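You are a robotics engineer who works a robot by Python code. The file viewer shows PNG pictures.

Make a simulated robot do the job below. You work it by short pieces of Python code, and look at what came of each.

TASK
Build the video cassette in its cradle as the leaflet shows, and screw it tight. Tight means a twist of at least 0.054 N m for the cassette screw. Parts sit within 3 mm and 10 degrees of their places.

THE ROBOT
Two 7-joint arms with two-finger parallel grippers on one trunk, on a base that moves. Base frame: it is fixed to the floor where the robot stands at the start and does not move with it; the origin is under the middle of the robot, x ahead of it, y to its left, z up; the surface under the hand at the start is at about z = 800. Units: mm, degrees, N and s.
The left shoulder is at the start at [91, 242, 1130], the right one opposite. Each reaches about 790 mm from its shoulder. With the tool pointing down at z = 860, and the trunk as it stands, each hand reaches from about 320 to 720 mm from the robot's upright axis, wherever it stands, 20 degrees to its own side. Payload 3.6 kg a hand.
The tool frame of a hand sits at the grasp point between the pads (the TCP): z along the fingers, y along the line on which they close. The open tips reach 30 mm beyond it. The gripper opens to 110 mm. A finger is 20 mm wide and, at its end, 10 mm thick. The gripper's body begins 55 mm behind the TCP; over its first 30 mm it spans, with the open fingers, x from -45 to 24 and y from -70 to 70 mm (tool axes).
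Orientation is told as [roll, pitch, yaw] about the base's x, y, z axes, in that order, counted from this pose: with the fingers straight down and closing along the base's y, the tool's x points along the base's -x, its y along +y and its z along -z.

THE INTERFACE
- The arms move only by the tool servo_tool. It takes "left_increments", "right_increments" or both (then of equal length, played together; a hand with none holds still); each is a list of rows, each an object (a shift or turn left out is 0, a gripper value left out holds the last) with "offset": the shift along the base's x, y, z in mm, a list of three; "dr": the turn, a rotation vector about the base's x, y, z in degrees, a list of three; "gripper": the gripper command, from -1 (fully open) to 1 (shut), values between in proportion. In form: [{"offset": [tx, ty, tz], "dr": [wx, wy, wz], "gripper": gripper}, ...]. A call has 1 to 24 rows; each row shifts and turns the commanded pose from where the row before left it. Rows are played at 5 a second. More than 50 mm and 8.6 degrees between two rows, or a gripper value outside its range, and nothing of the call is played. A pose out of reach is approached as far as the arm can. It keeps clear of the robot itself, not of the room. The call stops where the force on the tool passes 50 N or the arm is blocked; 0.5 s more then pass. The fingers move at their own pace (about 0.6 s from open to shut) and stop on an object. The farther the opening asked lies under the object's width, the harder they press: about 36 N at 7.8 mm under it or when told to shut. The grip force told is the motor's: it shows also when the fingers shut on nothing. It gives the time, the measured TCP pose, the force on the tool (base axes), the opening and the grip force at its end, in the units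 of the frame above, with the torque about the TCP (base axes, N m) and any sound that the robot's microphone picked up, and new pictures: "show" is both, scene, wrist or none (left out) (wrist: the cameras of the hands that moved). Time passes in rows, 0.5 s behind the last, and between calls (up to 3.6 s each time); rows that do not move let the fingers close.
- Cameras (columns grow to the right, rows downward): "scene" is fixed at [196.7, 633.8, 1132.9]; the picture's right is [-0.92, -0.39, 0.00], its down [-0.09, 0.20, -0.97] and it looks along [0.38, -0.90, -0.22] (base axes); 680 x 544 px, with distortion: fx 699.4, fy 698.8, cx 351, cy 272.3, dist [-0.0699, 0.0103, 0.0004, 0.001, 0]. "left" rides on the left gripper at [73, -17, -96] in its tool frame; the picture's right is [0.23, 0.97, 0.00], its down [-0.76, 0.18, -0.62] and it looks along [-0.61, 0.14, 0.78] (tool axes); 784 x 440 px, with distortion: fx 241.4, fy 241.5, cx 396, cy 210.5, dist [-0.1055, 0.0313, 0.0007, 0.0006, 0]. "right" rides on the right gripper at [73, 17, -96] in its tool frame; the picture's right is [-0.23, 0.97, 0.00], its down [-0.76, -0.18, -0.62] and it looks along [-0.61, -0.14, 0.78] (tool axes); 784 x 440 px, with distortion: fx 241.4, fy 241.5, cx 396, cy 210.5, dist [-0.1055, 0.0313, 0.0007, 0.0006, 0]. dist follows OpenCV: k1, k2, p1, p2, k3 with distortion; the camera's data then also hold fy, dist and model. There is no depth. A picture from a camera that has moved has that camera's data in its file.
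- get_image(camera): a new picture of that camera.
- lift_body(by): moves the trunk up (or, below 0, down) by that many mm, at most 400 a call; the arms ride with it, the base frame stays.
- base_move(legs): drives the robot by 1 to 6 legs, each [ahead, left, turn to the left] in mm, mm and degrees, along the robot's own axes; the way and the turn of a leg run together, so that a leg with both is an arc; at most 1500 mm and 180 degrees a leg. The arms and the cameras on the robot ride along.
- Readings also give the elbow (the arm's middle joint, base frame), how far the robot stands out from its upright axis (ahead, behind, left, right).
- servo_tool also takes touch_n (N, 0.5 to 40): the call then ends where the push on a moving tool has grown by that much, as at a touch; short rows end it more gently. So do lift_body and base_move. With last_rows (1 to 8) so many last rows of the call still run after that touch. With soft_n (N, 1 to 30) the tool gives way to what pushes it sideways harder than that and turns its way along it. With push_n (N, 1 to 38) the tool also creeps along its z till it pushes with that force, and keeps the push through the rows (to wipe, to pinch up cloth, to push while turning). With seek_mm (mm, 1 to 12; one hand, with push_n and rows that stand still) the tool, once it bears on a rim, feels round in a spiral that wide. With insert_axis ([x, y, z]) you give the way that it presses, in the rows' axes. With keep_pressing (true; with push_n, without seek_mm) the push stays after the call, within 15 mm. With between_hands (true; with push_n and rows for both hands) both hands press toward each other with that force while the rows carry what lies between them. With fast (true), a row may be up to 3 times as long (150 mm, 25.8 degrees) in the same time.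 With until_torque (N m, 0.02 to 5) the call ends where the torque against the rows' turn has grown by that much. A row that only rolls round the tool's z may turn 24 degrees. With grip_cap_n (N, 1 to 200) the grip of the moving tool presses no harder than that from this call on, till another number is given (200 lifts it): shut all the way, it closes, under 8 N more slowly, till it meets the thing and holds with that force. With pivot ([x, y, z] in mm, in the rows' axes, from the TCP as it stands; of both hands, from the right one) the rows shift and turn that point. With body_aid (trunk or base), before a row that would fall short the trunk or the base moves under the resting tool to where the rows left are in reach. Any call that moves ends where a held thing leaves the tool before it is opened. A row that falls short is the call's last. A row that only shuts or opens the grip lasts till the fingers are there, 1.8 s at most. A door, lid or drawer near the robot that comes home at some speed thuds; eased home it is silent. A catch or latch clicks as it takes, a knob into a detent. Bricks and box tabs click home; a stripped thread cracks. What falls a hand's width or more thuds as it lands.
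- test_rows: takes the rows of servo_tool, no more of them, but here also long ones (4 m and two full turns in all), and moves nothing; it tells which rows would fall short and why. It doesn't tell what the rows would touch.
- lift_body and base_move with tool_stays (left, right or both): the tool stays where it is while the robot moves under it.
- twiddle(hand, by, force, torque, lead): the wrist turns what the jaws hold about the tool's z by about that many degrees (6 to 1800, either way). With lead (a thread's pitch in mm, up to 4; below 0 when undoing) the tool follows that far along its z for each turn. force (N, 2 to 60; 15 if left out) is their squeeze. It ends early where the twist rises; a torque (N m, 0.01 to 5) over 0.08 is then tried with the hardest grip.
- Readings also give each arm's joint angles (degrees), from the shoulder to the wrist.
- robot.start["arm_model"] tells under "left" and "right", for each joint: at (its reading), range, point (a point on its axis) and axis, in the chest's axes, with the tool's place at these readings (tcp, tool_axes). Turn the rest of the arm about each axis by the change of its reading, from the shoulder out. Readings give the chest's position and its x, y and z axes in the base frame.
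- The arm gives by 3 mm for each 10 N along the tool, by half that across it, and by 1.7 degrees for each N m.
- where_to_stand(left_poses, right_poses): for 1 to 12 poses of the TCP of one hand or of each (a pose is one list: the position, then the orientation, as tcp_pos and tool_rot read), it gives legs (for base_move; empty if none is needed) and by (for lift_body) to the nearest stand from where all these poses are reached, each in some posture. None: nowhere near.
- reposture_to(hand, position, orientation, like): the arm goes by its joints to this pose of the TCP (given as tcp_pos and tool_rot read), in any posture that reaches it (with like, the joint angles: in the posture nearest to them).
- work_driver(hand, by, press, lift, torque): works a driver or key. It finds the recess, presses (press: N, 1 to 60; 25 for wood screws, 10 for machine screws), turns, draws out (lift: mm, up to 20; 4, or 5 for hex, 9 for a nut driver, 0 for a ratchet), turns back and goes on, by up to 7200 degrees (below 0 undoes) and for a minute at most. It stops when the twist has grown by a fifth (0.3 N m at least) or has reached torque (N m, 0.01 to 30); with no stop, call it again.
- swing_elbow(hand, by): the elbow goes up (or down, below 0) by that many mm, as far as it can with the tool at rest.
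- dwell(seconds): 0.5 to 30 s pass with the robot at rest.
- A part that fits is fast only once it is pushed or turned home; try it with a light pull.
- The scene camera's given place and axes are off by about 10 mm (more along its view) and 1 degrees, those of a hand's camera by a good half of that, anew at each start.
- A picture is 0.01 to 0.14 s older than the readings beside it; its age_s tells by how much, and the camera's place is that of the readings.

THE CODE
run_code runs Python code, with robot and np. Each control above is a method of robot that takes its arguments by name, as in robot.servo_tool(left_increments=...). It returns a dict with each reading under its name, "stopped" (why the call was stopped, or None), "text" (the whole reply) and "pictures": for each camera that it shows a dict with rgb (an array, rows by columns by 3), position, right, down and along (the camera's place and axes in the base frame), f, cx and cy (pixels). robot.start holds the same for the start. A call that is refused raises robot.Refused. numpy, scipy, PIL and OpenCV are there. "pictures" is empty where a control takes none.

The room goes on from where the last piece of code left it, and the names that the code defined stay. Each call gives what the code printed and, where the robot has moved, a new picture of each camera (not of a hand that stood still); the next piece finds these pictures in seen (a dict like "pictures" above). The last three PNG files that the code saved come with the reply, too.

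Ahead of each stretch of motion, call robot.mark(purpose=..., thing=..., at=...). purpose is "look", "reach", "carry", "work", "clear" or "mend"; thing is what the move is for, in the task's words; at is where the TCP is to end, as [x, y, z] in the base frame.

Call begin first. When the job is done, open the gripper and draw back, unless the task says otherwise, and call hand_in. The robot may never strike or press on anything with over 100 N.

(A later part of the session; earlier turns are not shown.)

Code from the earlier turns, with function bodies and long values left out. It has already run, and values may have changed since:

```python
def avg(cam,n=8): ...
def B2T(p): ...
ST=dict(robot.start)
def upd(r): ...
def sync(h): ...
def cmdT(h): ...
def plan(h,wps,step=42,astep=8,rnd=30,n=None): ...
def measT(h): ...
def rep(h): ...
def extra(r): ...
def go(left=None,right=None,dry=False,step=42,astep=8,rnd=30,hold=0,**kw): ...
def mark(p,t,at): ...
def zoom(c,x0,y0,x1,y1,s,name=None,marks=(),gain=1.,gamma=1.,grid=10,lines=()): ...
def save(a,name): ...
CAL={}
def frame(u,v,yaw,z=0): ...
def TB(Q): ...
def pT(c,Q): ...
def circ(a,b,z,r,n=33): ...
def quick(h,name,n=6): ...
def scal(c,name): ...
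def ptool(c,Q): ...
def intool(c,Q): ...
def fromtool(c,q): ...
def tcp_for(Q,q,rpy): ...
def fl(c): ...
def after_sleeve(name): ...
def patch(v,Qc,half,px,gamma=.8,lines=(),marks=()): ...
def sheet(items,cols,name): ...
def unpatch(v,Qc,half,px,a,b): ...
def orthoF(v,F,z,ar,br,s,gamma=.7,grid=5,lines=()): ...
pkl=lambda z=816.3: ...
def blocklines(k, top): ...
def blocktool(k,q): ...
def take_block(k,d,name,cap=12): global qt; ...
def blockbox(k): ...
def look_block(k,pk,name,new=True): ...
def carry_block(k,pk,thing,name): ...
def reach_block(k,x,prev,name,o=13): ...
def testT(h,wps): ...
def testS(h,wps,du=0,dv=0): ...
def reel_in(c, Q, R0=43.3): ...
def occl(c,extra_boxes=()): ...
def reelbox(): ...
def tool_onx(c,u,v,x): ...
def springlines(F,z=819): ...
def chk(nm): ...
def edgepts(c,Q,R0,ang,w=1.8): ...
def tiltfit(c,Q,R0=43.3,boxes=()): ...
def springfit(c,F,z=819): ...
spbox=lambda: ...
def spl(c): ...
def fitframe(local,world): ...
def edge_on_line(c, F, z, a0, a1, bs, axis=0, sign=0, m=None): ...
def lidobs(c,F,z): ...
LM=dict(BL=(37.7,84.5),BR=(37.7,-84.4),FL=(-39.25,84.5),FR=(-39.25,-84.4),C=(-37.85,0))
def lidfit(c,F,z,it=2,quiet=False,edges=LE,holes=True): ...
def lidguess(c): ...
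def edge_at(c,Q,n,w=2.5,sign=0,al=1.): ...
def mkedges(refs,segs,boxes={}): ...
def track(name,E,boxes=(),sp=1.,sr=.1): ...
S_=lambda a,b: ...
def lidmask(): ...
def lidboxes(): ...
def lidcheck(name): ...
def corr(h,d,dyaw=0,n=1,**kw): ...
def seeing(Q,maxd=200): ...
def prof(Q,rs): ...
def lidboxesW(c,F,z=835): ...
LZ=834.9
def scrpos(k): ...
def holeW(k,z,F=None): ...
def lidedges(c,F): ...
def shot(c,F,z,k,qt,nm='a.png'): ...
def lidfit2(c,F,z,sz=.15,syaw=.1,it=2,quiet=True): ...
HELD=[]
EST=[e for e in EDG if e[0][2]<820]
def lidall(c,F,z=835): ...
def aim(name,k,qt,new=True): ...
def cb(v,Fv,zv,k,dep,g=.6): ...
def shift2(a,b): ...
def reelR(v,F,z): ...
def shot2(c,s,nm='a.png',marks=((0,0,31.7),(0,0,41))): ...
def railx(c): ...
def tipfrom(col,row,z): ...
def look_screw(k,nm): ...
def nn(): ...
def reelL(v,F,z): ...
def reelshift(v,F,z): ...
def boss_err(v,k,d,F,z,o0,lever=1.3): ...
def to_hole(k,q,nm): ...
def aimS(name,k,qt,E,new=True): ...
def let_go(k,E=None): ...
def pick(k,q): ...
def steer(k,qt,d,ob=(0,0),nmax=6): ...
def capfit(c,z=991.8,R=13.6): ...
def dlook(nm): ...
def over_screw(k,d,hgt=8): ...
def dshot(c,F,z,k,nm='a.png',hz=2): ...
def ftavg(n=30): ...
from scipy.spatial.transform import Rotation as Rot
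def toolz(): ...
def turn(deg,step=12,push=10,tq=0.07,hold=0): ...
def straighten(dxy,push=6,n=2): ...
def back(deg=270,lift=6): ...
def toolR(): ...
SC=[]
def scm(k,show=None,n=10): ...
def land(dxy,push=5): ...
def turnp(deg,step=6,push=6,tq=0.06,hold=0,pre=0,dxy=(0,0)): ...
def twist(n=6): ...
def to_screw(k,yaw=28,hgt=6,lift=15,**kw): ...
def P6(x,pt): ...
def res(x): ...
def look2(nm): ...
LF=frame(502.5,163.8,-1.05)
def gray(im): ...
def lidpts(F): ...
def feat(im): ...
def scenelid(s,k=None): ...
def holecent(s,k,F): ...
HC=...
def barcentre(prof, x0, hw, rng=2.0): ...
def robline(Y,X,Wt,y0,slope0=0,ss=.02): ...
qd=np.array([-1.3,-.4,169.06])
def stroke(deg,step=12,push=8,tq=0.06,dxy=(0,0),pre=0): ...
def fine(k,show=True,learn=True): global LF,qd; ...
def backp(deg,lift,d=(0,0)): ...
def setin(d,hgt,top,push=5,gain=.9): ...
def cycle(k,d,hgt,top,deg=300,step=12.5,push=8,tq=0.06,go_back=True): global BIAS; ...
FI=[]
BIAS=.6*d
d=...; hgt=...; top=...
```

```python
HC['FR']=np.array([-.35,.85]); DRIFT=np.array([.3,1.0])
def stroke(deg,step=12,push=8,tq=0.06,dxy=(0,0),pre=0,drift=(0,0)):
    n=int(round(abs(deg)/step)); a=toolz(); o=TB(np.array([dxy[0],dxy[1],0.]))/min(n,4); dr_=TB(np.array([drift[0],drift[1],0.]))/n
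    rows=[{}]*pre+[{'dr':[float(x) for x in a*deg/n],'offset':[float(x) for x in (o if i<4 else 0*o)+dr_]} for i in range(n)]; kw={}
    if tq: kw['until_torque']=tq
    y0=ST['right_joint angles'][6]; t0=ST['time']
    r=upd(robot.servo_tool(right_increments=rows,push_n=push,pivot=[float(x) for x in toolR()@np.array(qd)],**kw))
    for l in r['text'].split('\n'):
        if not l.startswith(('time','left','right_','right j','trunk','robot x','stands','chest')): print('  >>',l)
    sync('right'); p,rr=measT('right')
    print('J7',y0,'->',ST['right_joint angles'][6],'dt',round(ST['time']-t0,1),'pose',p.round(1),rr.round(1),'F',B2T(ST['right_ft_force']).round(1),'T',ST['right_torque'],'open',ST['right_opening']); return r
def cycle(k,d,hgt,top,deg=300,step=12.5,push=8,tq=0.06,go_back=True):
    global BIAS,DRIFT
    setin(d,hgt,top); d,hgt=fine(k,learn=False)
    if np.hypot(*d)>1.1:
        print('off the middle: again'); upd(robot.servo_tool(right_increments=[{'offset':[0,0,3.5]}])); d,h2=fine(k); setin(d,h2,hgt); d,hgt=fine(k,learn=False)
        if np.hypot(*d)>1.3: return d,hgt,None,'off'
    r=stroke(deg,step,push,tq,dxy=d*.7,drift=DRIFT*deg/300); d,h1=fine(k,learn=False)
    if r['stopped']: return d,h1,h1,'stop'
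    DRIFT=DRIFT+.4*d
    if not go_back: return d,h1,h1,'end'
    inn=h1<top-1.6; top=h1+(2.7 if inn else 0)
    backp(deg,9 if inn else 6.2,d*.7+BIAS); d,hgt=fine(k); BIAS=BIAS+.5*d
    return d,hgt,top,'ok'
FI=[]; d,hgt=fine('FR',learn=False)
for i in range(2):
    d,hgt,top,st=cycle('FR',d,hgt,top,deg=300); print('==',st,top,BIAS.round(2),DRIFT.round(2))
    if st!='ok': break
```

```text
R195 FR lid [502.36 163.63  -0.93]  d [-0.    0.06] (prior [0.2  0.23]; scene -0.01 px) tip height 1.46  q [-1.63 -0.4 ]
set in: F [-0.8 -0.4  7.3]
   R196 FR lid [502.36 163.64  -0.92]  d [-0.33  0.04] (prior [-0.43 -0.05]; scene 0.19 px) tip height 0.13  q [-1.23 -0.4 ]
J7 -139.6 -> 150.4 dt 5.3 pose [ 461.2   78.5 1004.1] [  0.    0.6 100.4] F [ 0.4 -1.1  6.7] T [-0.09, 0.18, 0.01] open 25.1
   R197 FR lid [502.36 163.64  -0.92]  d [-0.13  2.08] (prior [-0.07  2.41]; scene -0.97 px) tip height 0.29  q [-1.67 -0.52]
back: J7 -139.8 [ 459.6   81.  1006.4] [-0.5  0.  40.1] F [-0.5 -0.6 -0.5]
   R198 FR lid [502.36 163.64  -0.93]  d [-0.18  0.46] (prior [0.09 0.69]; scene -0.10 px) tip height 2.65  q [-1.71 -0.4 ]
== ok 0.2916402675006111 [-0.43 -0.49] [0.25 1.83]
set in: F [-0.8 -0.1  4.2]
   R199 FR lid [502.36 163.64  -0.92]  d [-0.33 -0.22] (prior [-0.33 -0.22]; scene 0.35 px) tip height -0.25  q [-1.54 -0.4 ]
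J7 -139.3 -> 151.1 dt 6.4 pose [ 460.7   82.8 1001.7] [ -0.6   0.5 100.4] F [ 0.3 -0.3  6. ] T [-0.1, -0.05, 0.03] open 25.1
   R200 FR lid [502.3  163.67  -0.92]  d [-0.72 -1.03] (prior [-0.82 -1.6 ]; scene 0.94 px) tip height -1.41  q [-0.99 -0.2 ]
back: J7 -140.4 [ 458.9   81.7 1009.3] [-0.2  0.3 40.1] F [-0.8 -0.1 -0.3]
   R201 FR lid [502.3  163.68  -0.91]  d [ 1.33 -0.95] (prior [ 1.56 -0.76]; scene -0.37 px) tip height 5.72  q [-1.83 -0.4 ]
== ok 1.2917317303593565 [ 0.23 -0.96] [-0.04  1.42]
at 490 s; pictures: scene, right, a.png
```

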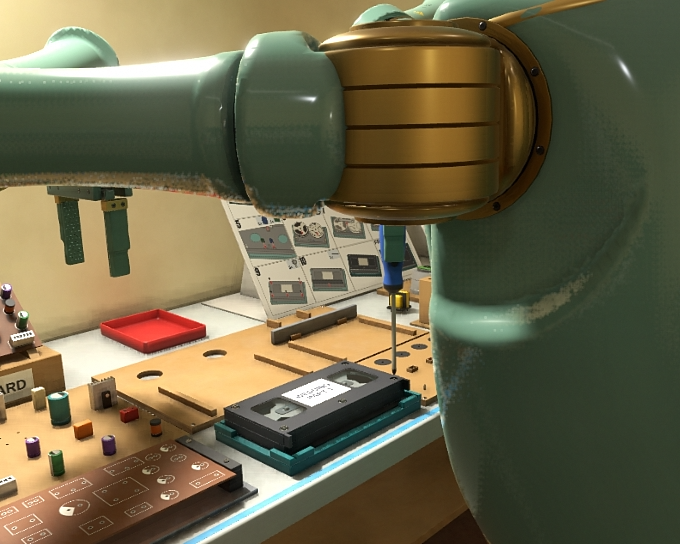

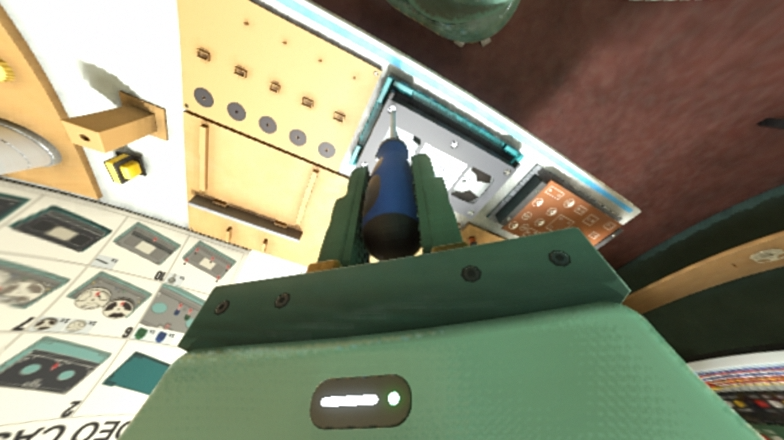

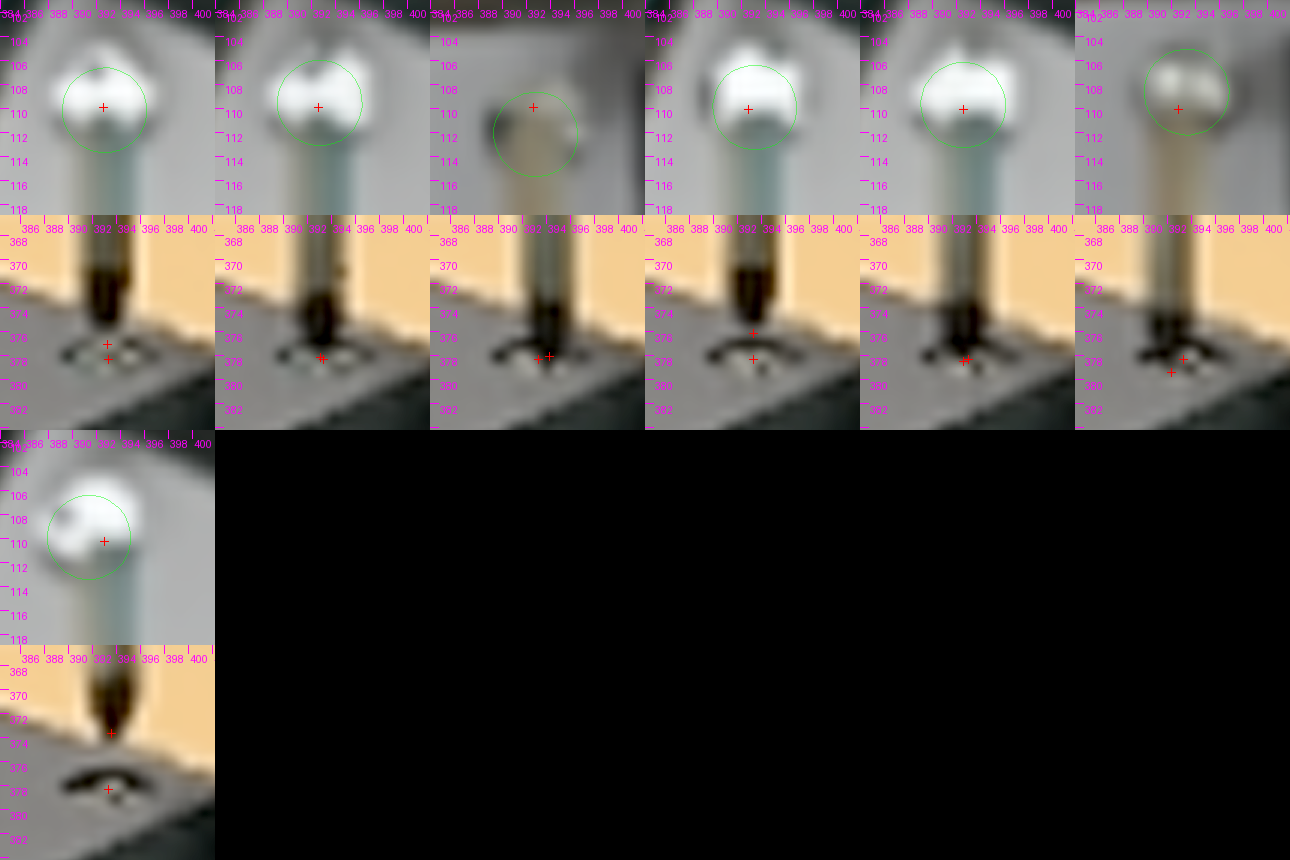

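```python
FI=[]
setin(d,hgt,-1.0); d,hgt=fine('FR',learn=False)
if np.hypot(*d)<0.9:
    r=stroke(96,6,8,0.06,dxy=d*.8); d,hgt=fine('FR',learn=False)
```

```text
set in: F [-0.1 -0.1  4.6]
   R202 FR lid [502.3  163.66  -0.93]  d [ 0.37 -0.21] (prior [ 0.53 -0.08]; scene -0.12 px) tip height -0.73  q [-1.89 -0.4 ]
J7 -139.7 -> -45.7 dt 6.1 pose [ 461.9   82.1 1000.4] [ -0.4   0.3 -55.7] F [-0.3 -0.2  6.8] T [-0.13, 0.2, 0.03] open 25.1
   R203 FR lid [502.37 163.68  -0.94]  d [0.28 0.08] (prior [0.27 0.06]; scene -0.24 px) tip height -2.80  q [-1.69 -0.42]
at 497 s; pictures: scene, right, a.png
```

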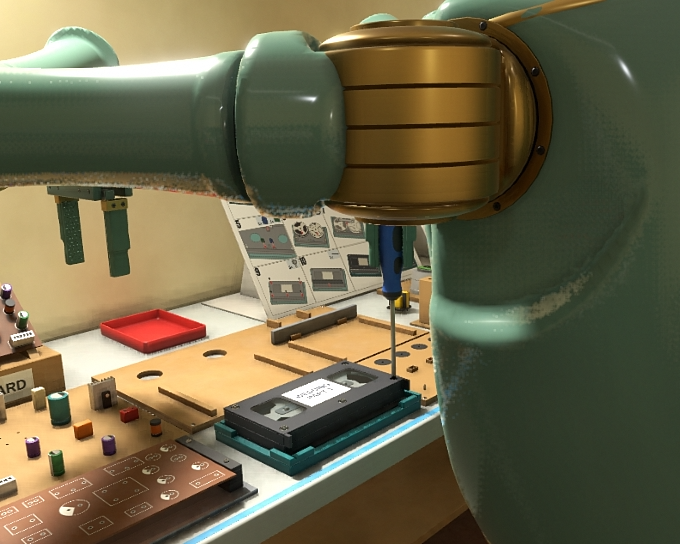

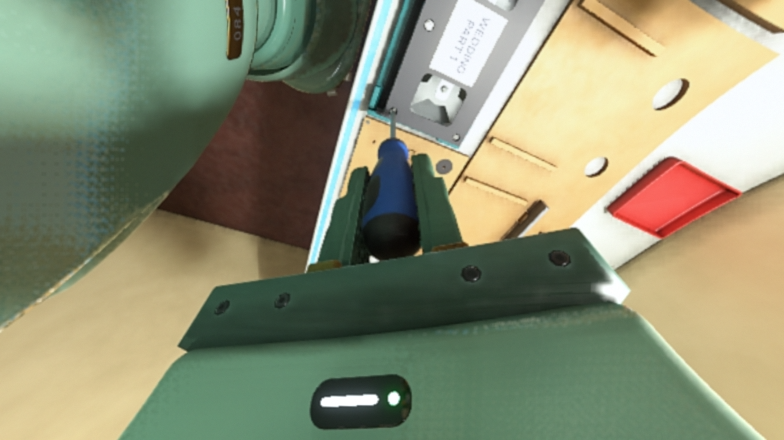

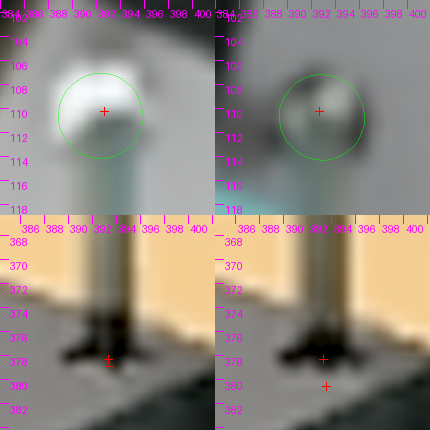

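```python
r=stroke(198,8.25,12,0.06); d,hgt=fine('FR',learn=False)
```

```text
>> stopped in row 7 (right hand): the torque grew by the amount asked; the commanded pose is now the measured one
J7 -45.7 -> -0.7 dt 2.9 pose [ 462.2   82.  1000.4] [  -0.2    0.  -101.2] F [-0.3 -0.8  1.3] T [-0.02, 0.02, 0.08] open 25.1
   R204 FR lid [502.4  163.66  -0.97]  d [0.12 0.23] (prior [ 0.03 -0.  ]; scene -0.24 px) tip height -3.25  q [-1.93 -0.44]
at 500 s; pictures: scene, right, a.png
```

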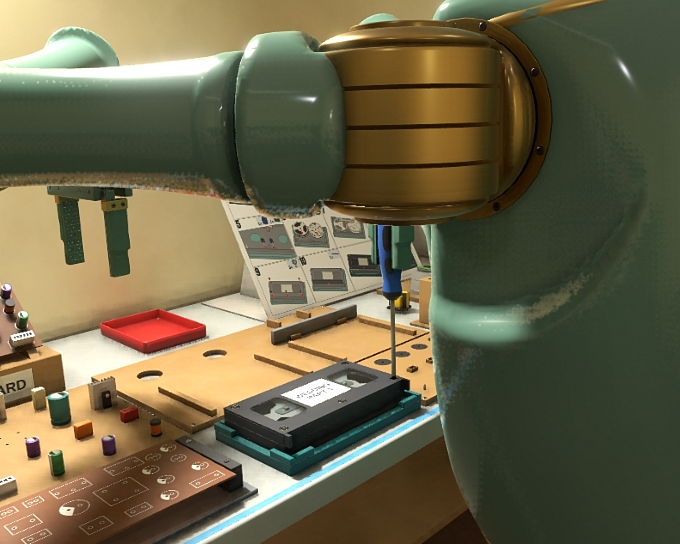

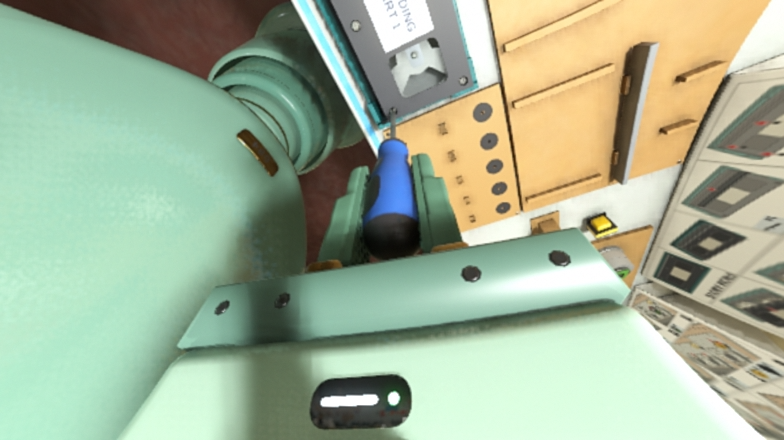

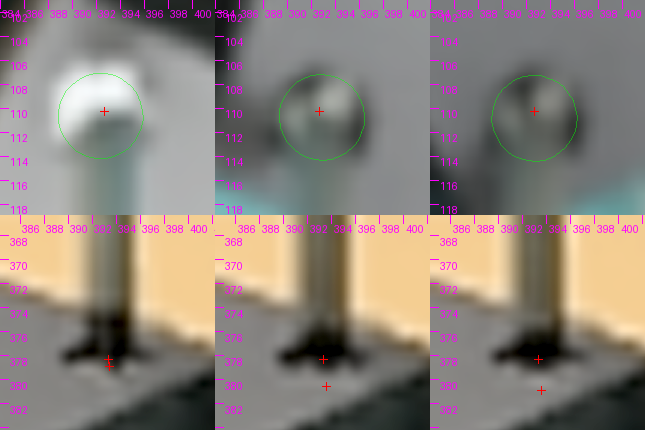

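```python
def unstick(k,back=5,lift=9):
    a=toolz(); rows=[{'dr':[float(x) for x in -a*back/2]}]*2+[{}]+[{'offset':[0,0,lift/4]}]*4
    r=upd(robot.servo_tool(right_increments=rows,pivot=[float(x) for x in toolR()@np.array(qd)])); sync('right'); extra(r)
    print('out: J7',ST['right_joint angles'][6],'F',B2T(ST['right_ft_force']).round(1),'T',ST['right_torque']); return fine(k,learn=False)
r=stroke(12,3,12,0.06,pre=2)
mark('clear','cassette screw',(462,82,1009))
d,hgt=unstick('FR',5,11 if not r['stopped'] else 8)
```

```text
J7 -0.7 -> 11.2 dt 2.2 pose [ 461.9   81.7 1000.3] [-1.000e-01  1.000e-01 -1.132e+02] F [-0.6 -0.9 13.4] T [-0.02, 0.11, 0.14] open 25.1
  >> right joints allow a turn about the tool's z of: [200.0, -180.0]
out: J7 5.4 F [-0.9 -0.2 -2.8] T [0.01, 0.05, 0.03]
   R205 FR lid [507.52 160.84   1.97]  d [10563.9    352.72] (prior [10564.91   354.81]; scene -7309.13 px) tip height 2.81  q [ 0.62 -0.11]
at 504 s; pictures: scene, right, a.png
```

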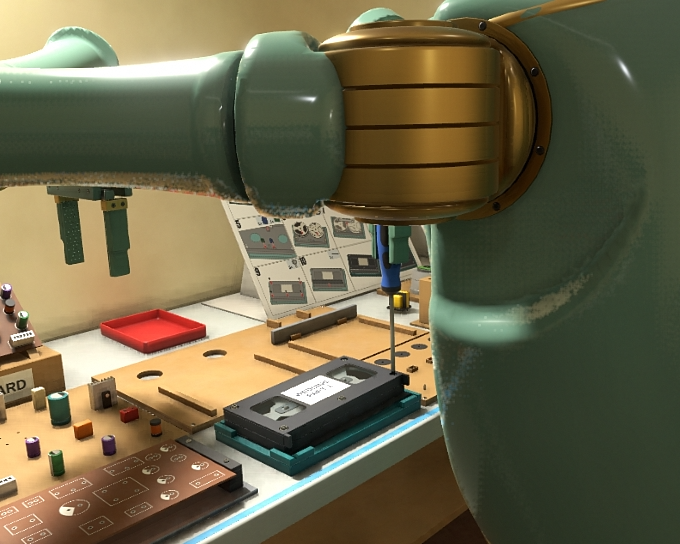

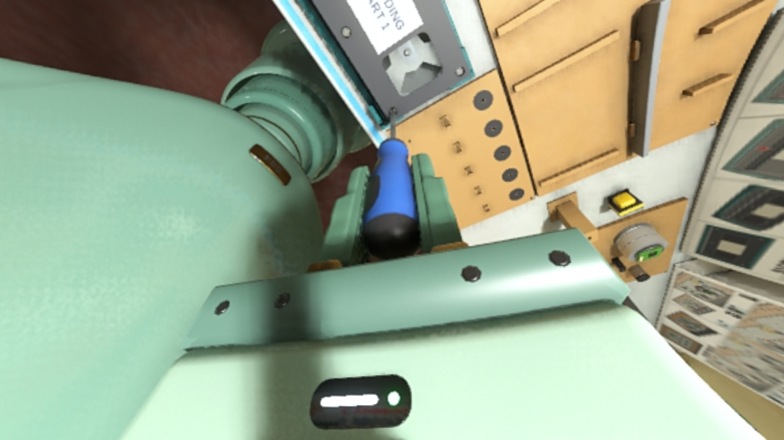

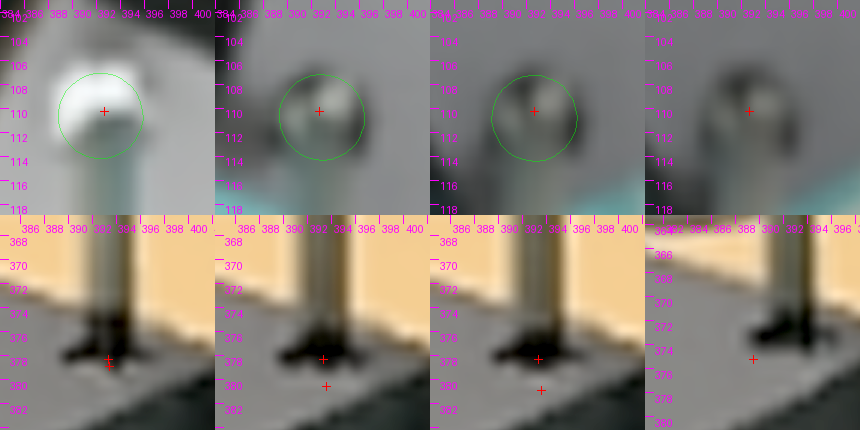

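```python
LF=frame(502.4,163.66,-.97)
mark('mend','video cassette',(462,82,1001))
r=upd(robot.servo_tool(right_increments=[{'offset':[0,0,-1.9]}]*4,touch_n=6)); sync('right'); extra(r); rep('right'); print(ST['right_torque'])
d,hgt=fine('FR',learn=False)
s=CAL['S31']; save(zoom(s,205,335,430,480,5.5,None,gamma=.7,grid=20,marks=pT(s,[holeW(k,LZ,frame(502.4,163.66,-.97)) for k in LM])),'b.png')
```

```text
>> right joints allow a turn about the tool's z of: [200.0, -180.0]
right meas [ 463.8   81.6 1001.7] [  -0.5   -0.2 -108.6] cmd [ 463.8   81.6 1001.7] [  -0.5   -0.2 -108.6] F [0.  0.6 3.1] open 25.1 grip 36.3 q [117.3, 17.7, -91.3, 127.2, -106.3, 100.6, 5.9]
[0.01, 0.11, 0.02]
   R206 FR lid [502.4  163.58  -0.97]  d [0.16 0.11] (prior [ 0.07 -0.08]; scene -0.19 px) tip height -3.27  q [-1.88 -0.43]
at 505 s; pictures: scene, right, a.png, b.png
```

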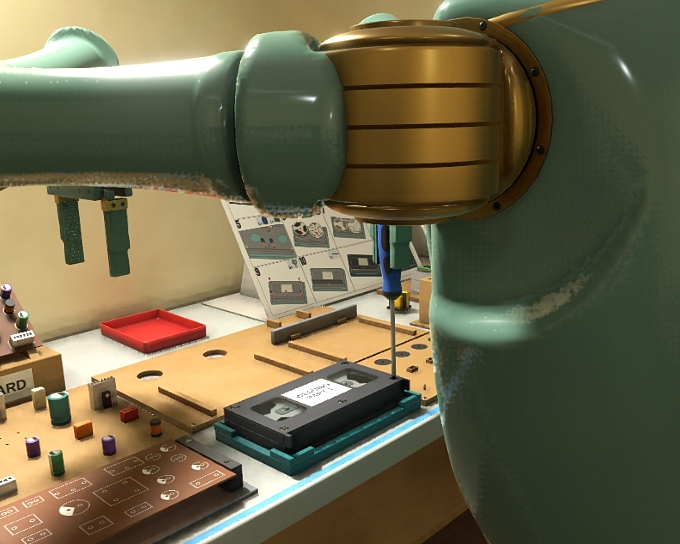

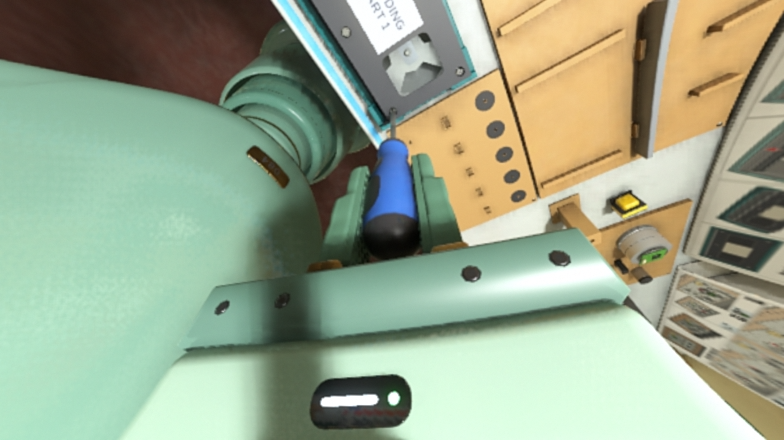

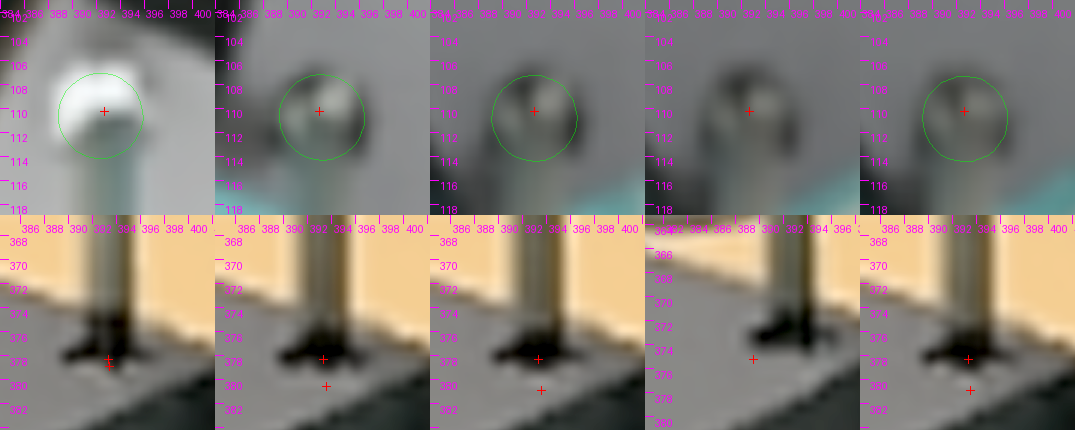

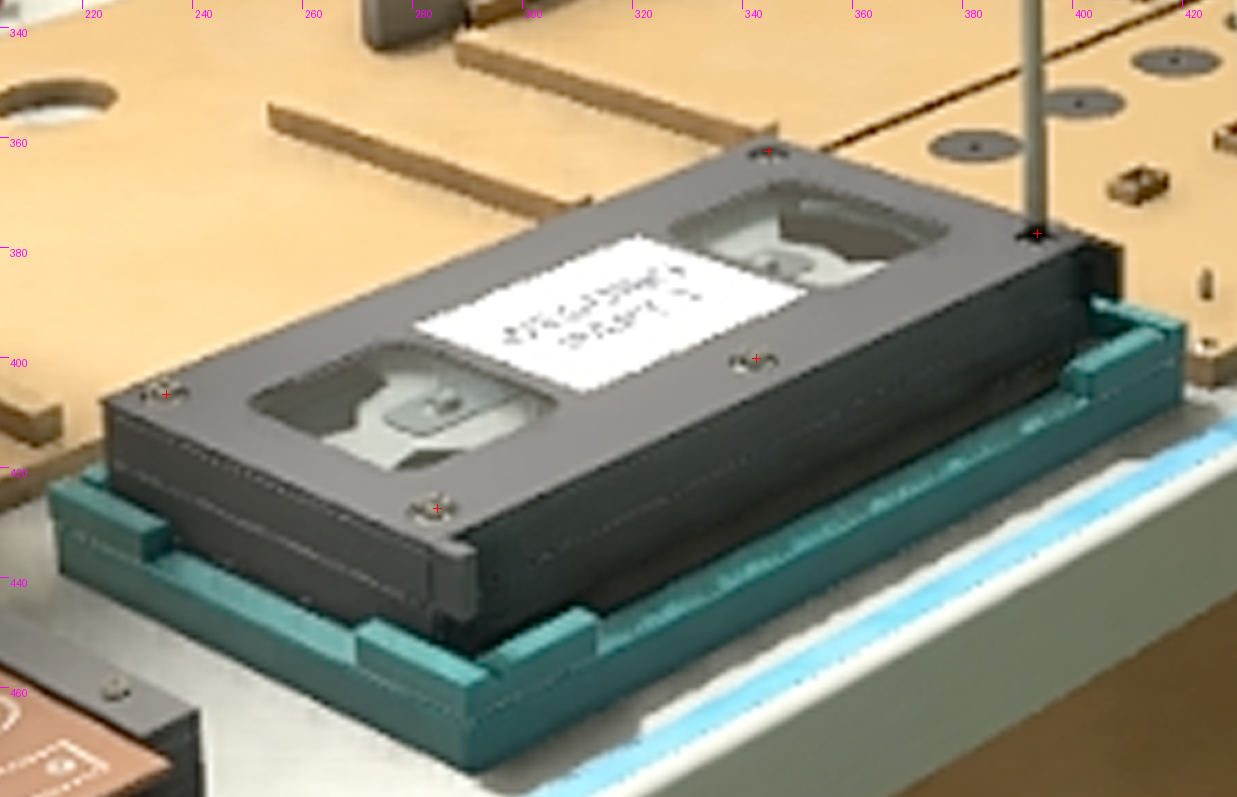

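```python
def ease_out(k,back=8,lift=4.,n=4):
    a=toolz(); rows=[{'dr':[float(x) for x in -a*back/n],'offset':[0,0,lift/n]}]*n
    r=upd(robot.servo_tool(right_increments=rows,pivot=[float(x) for x in toolR()@np.array(qd)],until_torque=0.06)); sync('right')
    if r['stopped']: print(r['stopped'])
    print('out: J7',ST['right_joint angles'][6],'F',B2T(ST['right_ft_force']).round(1),'T',ST['right_torque'])
    s=scal(avg('scene',8),'S31'); print('lid',scenelid(s,k)[1].round(2)); u,v=pT(s,holeW(k,LZ,LF))[0]+HC[k]
    save(zoom(s,u-25,v-18,u+25,v+18,12,None,gamma=.7,grid=5,marks=[(u,v)]),'b.png')
mark('clear','cassette screw',(462,82,1005))
ease_out('FR',6,4)
```

```text
out: J7 0.2 F [ 1.2 -0.2  0.2] T [-0.02, 0.0, 0.02]
lid [502.36 163.45  -0.97]
at 507 s; pictures: scene, right, b.png
```

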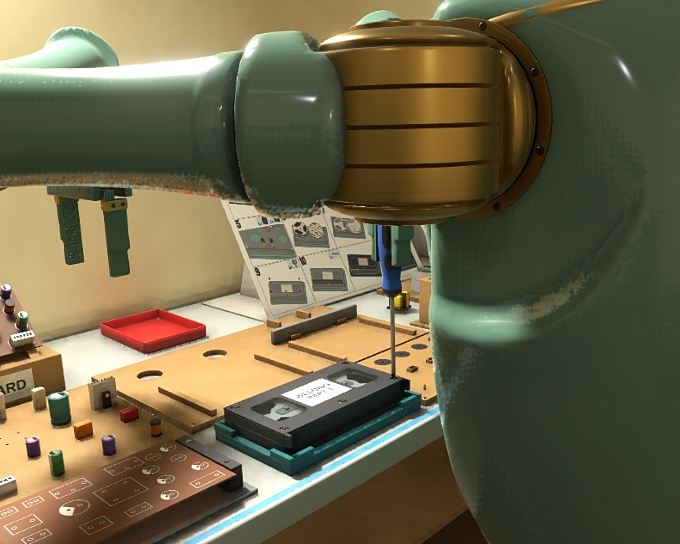

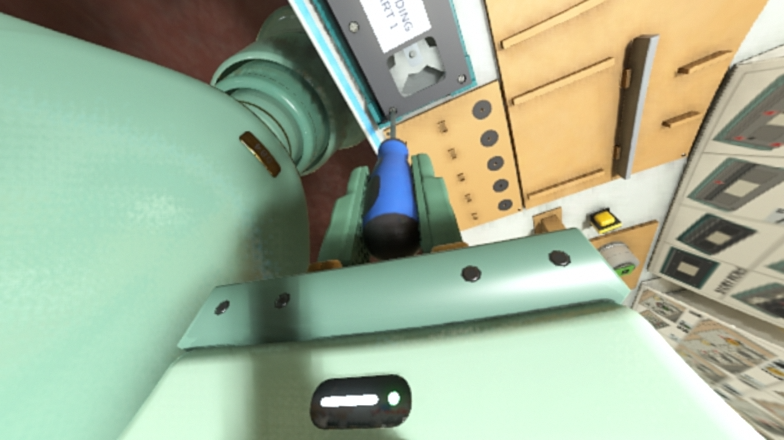

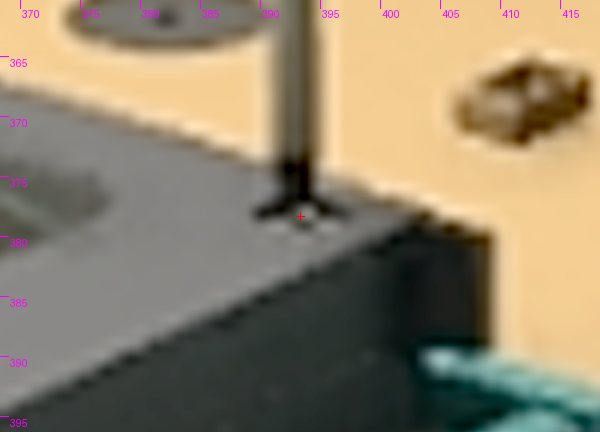

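```python
def to_screw(k,yaw=40,hgt=5.5,lift=11,left=None):
    p,rp=measT('right'); deg=(yaw-rp[2])%360; a=toolz(); w=np.degrees(np.cross(a,[0,0,-1.]))
    P=tcp_for(holeW(k,LZ+hgt,LF),qd,(0,0,yaw)); mark('reach','cassette screw',P)
    D=TB(P-p); n=max(int(np.ceil(deg/22.)),int(np.ceil(np.hypot(*D[:2])/22)))+1; wt=np.ones(n); wt[0]=wt[-1]=.5; wt/=wt.sum()
    rows=[{'offset':[0,0,lift*.5]},{'offset':[0,0,lift*.5],'dr':[float(x) for x in w]}]+[{'offset':[float(D[0]*t),float(D[1]*t),0],'dr':[0,0,float(deg*t)]} for t in wt]+[{'offset':[0,0,float(D[2]-lift)]}]
    kw={}
    if left is not None:
        kw['left_increments']=plan('left',left,n=len(rows))[0]
    r=upd(robot.servo_tool(right_increments=rows,**kw)); sync('right'); extra(r); rep('right')
    if left is not None: sync('left'); rep('left')
    return r
FI=[]; to_screw('C'); d,hgt=fine('C')
```

```text
Traceback (most recent call last):
  File "code259", line 12, in <module>
    FI=[]; to_screw('C'); d,hgt=fine('C')
           ~~~~~~~~^^^^^
  File "code259", line 9, in to_screw
    r=upd(robot.servo_tool(right_increments=rows,**kw)); sync('right'); extra(r); rep('right')
          ~~~~~~~~~~~~~~~~^^^^^^^^^^^^^^^^^^^^^^^^^^^^
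Refused: row 3 steps farther than a row can; nothing moved
at 507 s; pictures: scene
```

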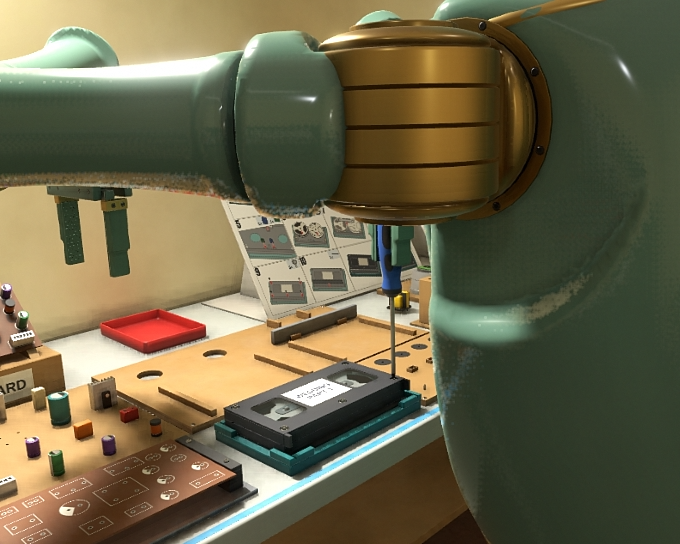

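```python
def to_screw(k,yaw=40,hgt=5.5,lift=11,left=None):
    sync('right'); p,r0=cmdT('right'); rpy=(0,0,yaw); P=tcp_for(holeW(k,LZ+hgt,LF),qd,rpy); mark('reach','cassette screw',P)
    zt=max(P[2]+3,p[2]+lift); ym=r0[2]+((yaw-r0[2])%360)/2; M=(p+P)/2
    return go(right=[((p[0],p[1],p[2]+lift),None,None),((M[0],M[1],zt),(0,0,ym),None),((P[0],P[1],zt),rpy,None),(P,rpy,None)],left=left,step=25,astep=8.4,rnd=3)
FI=[]; to_screw('C',lift=10); d,hgt=fine('C')
```

```text
>> right joints allow a turn about the tool's z of: [350.0, -30.0]
right meas [ 464.4  163.4 1009.8] [ 0.3  0.2 40.1] cmd [ 463.   163.4 1009.5] [ 0.  0. 40.] F [ 0.7 -1.  -1.1] open 25.1 grip 35.4 q [125.1, 2.3, -95.7, 113.2, -96.7, 91.6, -140.0]
   R207 C lid [502.37 163.44  -0.95]  d [-0.67  0.67] (prior [-0.76  0.59]; scene 0.04 px) tip height 6.31  q [-1.56 -0.4 ]
at 511 s; pictures: scene, right, a.png
```

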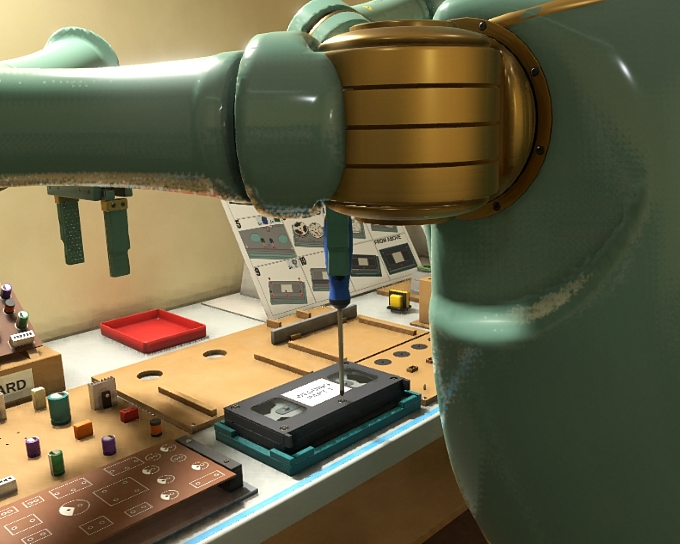

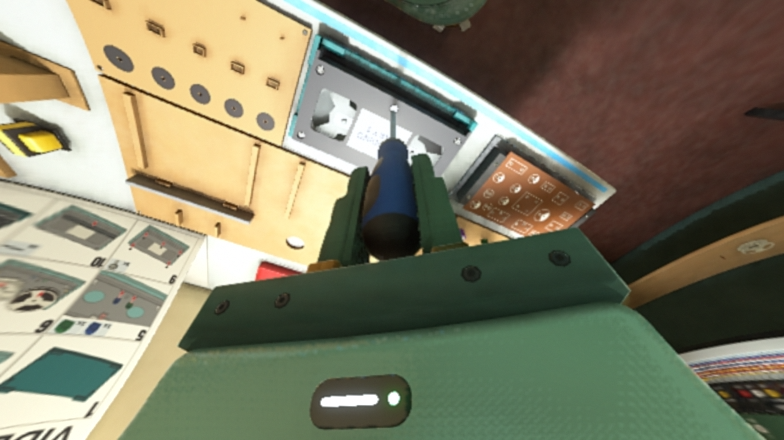

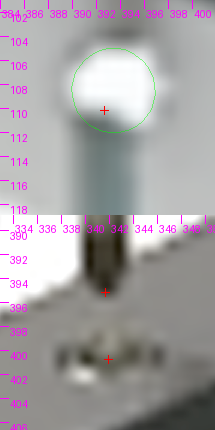

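```python
_fine=fine
def fine(k,**kw):
    global LF
    L0=LF; d,h=_fine(k,**kw)
    if np.hypot(LF[0][0]-L0[0][0],LF[0][1]-L0[0][1])>1.2 or np.hypot(*d)>6: LF=L0; raise RuntimeError('the cassette seems to have moved')
    return d,h
def backp(deg,lift,d=(0,0),free=0):
    a=toolz(); R0=toolR(); q=np.array(qd); Rn=Rot.from_rotvec(np.radians(-a*deg)).as_matrix()@R0
    w=np.cross(a,[0,0,-1.]); w=w*.7 if np.degrees(np.linalg.norm(w))>.6 else w*0
    Rf=Rot.from_rotvec(w).as_matrix()@Rn; dp=R0@q-Rf@q+TB(np.array([d[0],d[1],0.])); dp[2]=0
    rows=[{'offset':[0,0,lift/3],'dr':[float(x) for x in -a*free/2]}]*2+[{'offset':[0,0,lift/3]}] if free else [{'offset':[0,0,lift/2]}]*2
    deg=deg-free; n=int(np.ceil(deg/23.5))
    if w.any(): rows=rows+[{'dr':[float(x) for x in np.degrees(w)],'offset':[float(x) for x in (R0@q-Rot.from_rotvec(w).as_matrix()@R0@q)]}]; dp=dp-np.array(rows[-1]['offset']); a=Rot.from_rotvec(w).apply(a)
    rows=rows+[{'dr':[float(x) for x in -a*deg/n],'offset':[float(x) for x in dp/n]}]*n
    r=upd(robot.servo_tool(right_increments=rows)); sync('right')
    if r['stopped']: print('STOPPED',r['stopped'])
    p,rr=measT('right'); print('back: J7',ST['right_joint angles'][6],p.round(1),rr.round(1),'F',B2T(ST['right_ft_force']).round(1)); return r
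def cycle(k,d,hgt,top,deg=300,step=12.5,push=8,tq=0.06,go_back=True):
    global BIAS,DRIFT
    setin(d,hgt,top); d,h0=fine(k,learn=False)
    if np.hypot(*d)>1.3:
        print('off the middle: again'); upd(robot.servo_tool(right_increments=[{'offset':[0,0,4]}])); d,h2=fine(k); setin(d,h2,h0); d,h0=fine(k,learn=False)
        if np.hypot(*d)>1.5: return d,h0,top,'off'
    top=h0+2.5 if h0<top-1.7 else h0
    r=stroke(deg,step,push,tq,dxy=d*.7,drift=DRIFT*deg/300); d,h1=fine(k,learn=False)
    if r['stopped']: return d,h1,h1,'stop'
    DRIFT=DRIFT+.25*d; top-=.55*deg/300
    if not go_back: return d,h1,top,'end'
    inn=h1<top-1.2
    backp(deg,9 if inn else 6.2,d*.7+BIAS,free=6 if inn else 0); d,hgt=fine(k); BIAS=BIAS+.35*d
    return d,hgt,top,'ok'
mark('work','cassette screw',(464.5,164,1003))
FI=[]; top=1.9; BIAS=np.array([0,-.5]); DRIFT=np.array([0,.7])
for i in range(3):
    d,hgt,top,st=cycle('C',d,hgt,top); print('==',st,round(top,2),BIAS.round(2),DRIFT.round(2))
    if st!='ok': break
```

```text
set in: F [-0.6 -1.1  5.7]
   R208 C lid [502.37 163.44  -0.95]  d [ 0.32 -0.42] (prior [ 0.35 -0.39]; scene 0.04 px) tip height 2.19  q [-1.67 -0.4 ]
J7 -139.5 -> 153.4 dt 5.2 pose [ 464.2  163.2 1006.1] [  0.3  -0.3 100.3] F [-0.6 -1.9  5.3] T [-0.04, 0.14, 0.01] open 25.1
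   R209 C lid [502.37 163.43  -0.95]  d [0.22 0.26] (prior [0.25 0.51]; scene -0.28 px) tip height 2.49  q [-1.86 -0.48]
back: J7 -140.0 [ 464.2  163.9 1007.7] [ 0.3  0.3 40.2] F [-0.7  0.3 -0.8]
   R210 C lid [502.37 163.43  -0.96]  d [ 0.01 -0.02] (prior [0.15 0.09]; scene 0.02 px) tip height 3.89  q [-1.8 -0.4]
== ok 1.64 [ 0.   -0.51] [0.06 0.77]
set in: F [0.4 0.9 3.3]
   R211 C lid [502.37 163.43  -0.95]  d [ 0.45 -0.45] (prior [ 0.49 -0.42]; scene -0.03 px) tip height 1.78  q [-1.76 -0.4 ]
J7 -139.6 -> 156.3 dt 5.3 pose [ 464.9  161.4 1003.7] [ 0.2 -0.4 99.8] F [-2.2 -0.7  6.8] T [-0.06, 0.09, 0.03] open 25.1
   R212 C lid [502.37 163.43  -0.96]  d [0.17 0.67] (prior [ 0.05 -0.28]; scene -0.68 px) tip height 0.32  q [-0.8  -0.12]
back: J7 -139.7 [ 463.1  163.9 1008.1] [ 0.3  0.4 40. ] F [-1.   0.2 -0.9]
   R213 C lid [502.38 163.43  -0.96]  d [ 1.47 -0.21] (prior [ 1.29 -0.37]; scene -0.91 px) tip height 4.19  q [-1.48 -0.4 ]
== ok 1.23 [ 0.52 -0.58] [0.1  0.93]
set in: F [ 0.6 -0.9  6.7]
   R214 C lid [502.37 163.43  -0.96]  d [-1.35 -0.45] (prior [-1.5  -0.58]; scene 1.21 px) tip height 0.57  q [-1.39 -0.4 ]
off the middle: again
   R215 C lid [502.38 163.43  -0.96]  d [-1.88 -0.64] (prior [-1.63 -0.43]; scene 1.74 px) tip height 2.29  q [-1.91 -0.4 ]
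set in: F [-0.3 -0.9  6.5]
   R216 C lid [502.37 163.43  -0.96]  d [ 0.48 -0.51] (prior [ 0.51 -0.49]; scene -0.01 px) tip height 1.09  q [-1.78 -0.4 ]
J7 -139.4 -> 156.7 dt 5.2 pose [ 466.2  161.6 1003.8] [  0.7  -0.6 100.4] F [ 0.3 -0.6  5.5] T [0.05, 0.07, -0.01] open 25.1
   R217 C lid [502.38 163.43  -0.96]  d [0.27 0.67] (prior [ 0.16 -0.2 ]; scene -0.74 px) tip height -0.16  q [-0.92 -0.13]
back: J7 -139.7 [ 465.4  165.3 1007.2] [-0.1  0.4 40.1] F [ 0.7 -0.1 -1.5]
   R218 C lid [502.38 163.42  -0.96]  d [-0.29  0.47] (prior [-0.59  0.21]; scene -0.13 px) tip height 3.49  q [-1.36 -0.4 ]
== ok 0.54 [ 0.42 -0.42] [0.17 1.1 ]
at 543 s; pictures: scene, a.png
```

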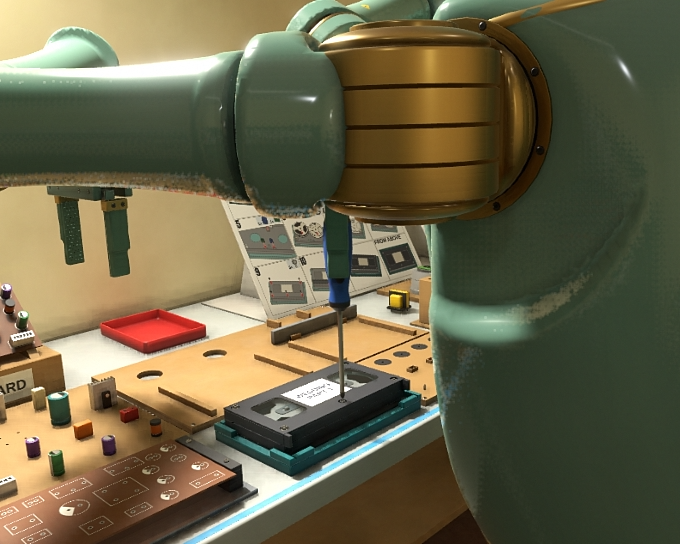

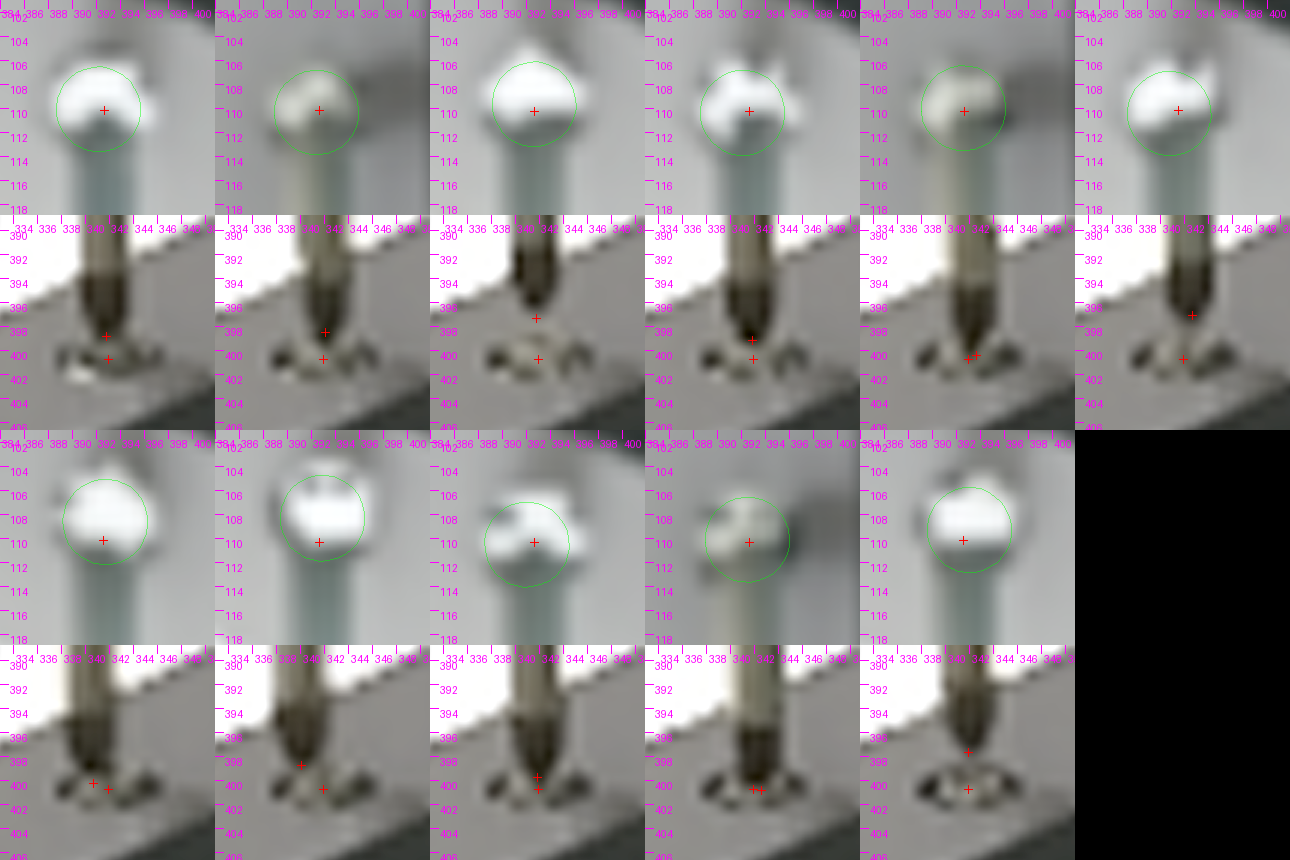

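```python
def setin(d,hgt,top,push=5,gain=.65):
    dz=min(0,top+2.0-hgt)
    if np.hypot(*d)>0.6 or dz<-1.8: upd(robot.servo_tool(right_increments=[{'offset':[float(x) for x in TB(np.array([d[0]*gain,d[1]*gain,dz]))]}]))
    r=upd(robot.servo_tool(right_increments=[{}]*3,push_n=push)); sync('right'); print('set in: F',B2T(ST['right_ft_force']).round(1)); return r
FI=[]
for i in range(2):
    d,hgt,top,st=cycle('C',d,hgt,top); print('==',st,round(top,2),BIAS.round(2),DRIFT.round(2))
    if st!='ok': break
```

```text
set in: F [ 0.1 -0.4  4. ]
   R219 C lid [502.38 163.42  -0.96]  d [-0.18 -0.02] (prior [-0.36 -0.18]; scene 0.11 px) tip height -0.09  q [-1.31 -0.4 ]
J7 -139.1 -> 157.6 dt 5.4 pose [ 465.1  163.8 1001.5] [1.000e-01 2.000e-01 1.001e+02] F [0.1 0.4 8.4] T [-0.05, -0.04, 0.04] open 25.1
   R220 C lid [502.38 163.43  -0.96]  d [0.01 0.12] (prior [-0.03 -0.14]; scene -0.12 px) tip height -1.04  q [-1.31 -0.32]
back: J7 -139.4 [ 463.6  164.1 1007. ] [ 0.   0.3 40.3] F [-0.4  0.1 -0.5]
   R221 C lid [502.39 163.42  -0.97]  d [0.07 0.26] (prior [0.45 0.59]; scene -0.17 px) tip height 3.50  q [-2.06 -0.4 ]
== ok -0.64 [ 0.44 -0.33] [0.17 1.13]
set in: F [-0.5 -1.1  3.8]
   R222 C lid [502.39 163.42  -0.96]  d [ 0.17 -0.21] (prior [-0.05 -0.4 ]; scene -0.01 px) tip height -0.09  q [-1.51 -0.4 ]
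J7 -139.2 -> 157.9 dt 5.7 pose [ 466.3  163.5 1003.2] [ 1.000e-01 -2.000e-01  1.004e+02] F [0.2 0.2 7.3] T [0.0, 0.06, 0.04] open 25.1
   R223 C lid [502.35 163.48  -0.95]  d [-1.15 -0.5 ] (prior [-1.21 -0.97]; scene 1.04 px) tip height -0.41  q [-1.35 -0.26]
back: J7 -140.0 [ 465.7  164.9 1007.5] [ 0.4  0.2 40.2] F [-0.8  0.1 -1.3]
   R224 C lid [502.35 163.48  -0.95]  d [-0.64 -0.95] (prior [-0.98 -1.25]; scene 1.01 px) tip height 3.83  q [-1.35 -0.4 ]
== ok -0.64 [ 0.22 -0.66] [-0.12  1.  ]
at 563 s; pictures: scene, a.png
```

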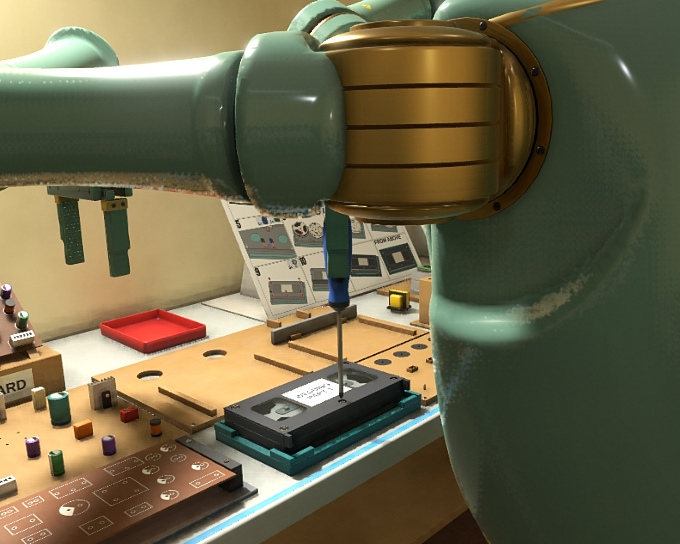

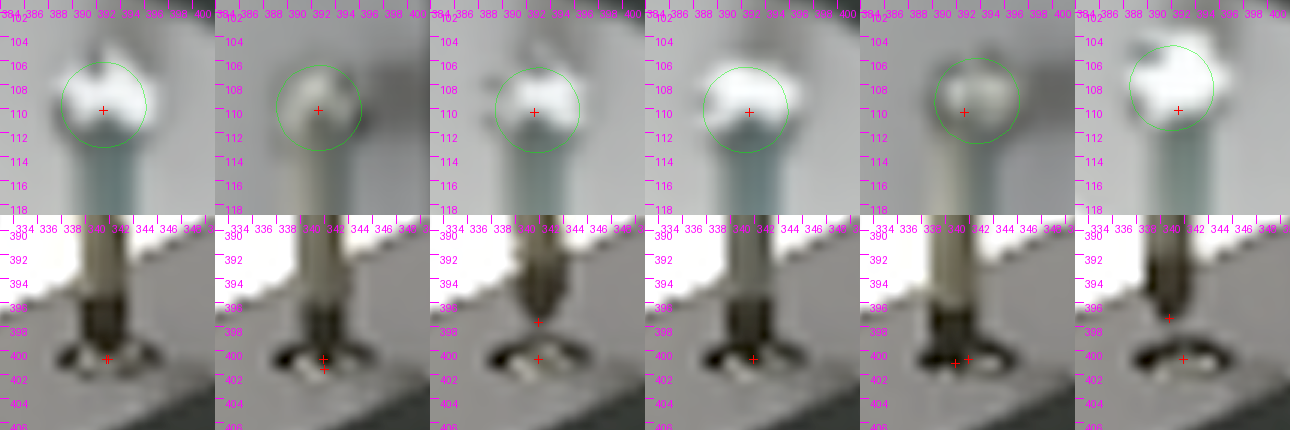

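```python
FI=[]
setin(d,hgt,-0.8); d,hgt=fine('C',learn=False)
if np.hypot(*d)<1.0:
    r=stroke(120,6,9,0.06,dxy=d*.8); d,hgt=fine('C',learn=False)
```

```text
set in: F [ 0.1 -0.2  6.5]
   R225 C lid [502.34 163.48  -0.95]  d [ 0.43 -0.36] (prior [ 0.71 -0.12]; scene -0.04 px) tip height -0.30  q [-1.95 -0.4 ]
J7 -139.3 -> -20.1 dt 6.4 pose [ 466.7  166.3 1003.2] [ -0.5   0.2 -79.9] F [0.1 0.3 6. ] T [-0.03, -0.06, -0.03] open 25.1
   R226 C lid [502.34 163.48  -0.96]  d [-0.5  -0.24] (prior [-0.52 -0.42]; scene 0.47 px) tip height -1.16  q [-1.75 -0.45]
at 571 s; pictures: scene, right, a.png
```

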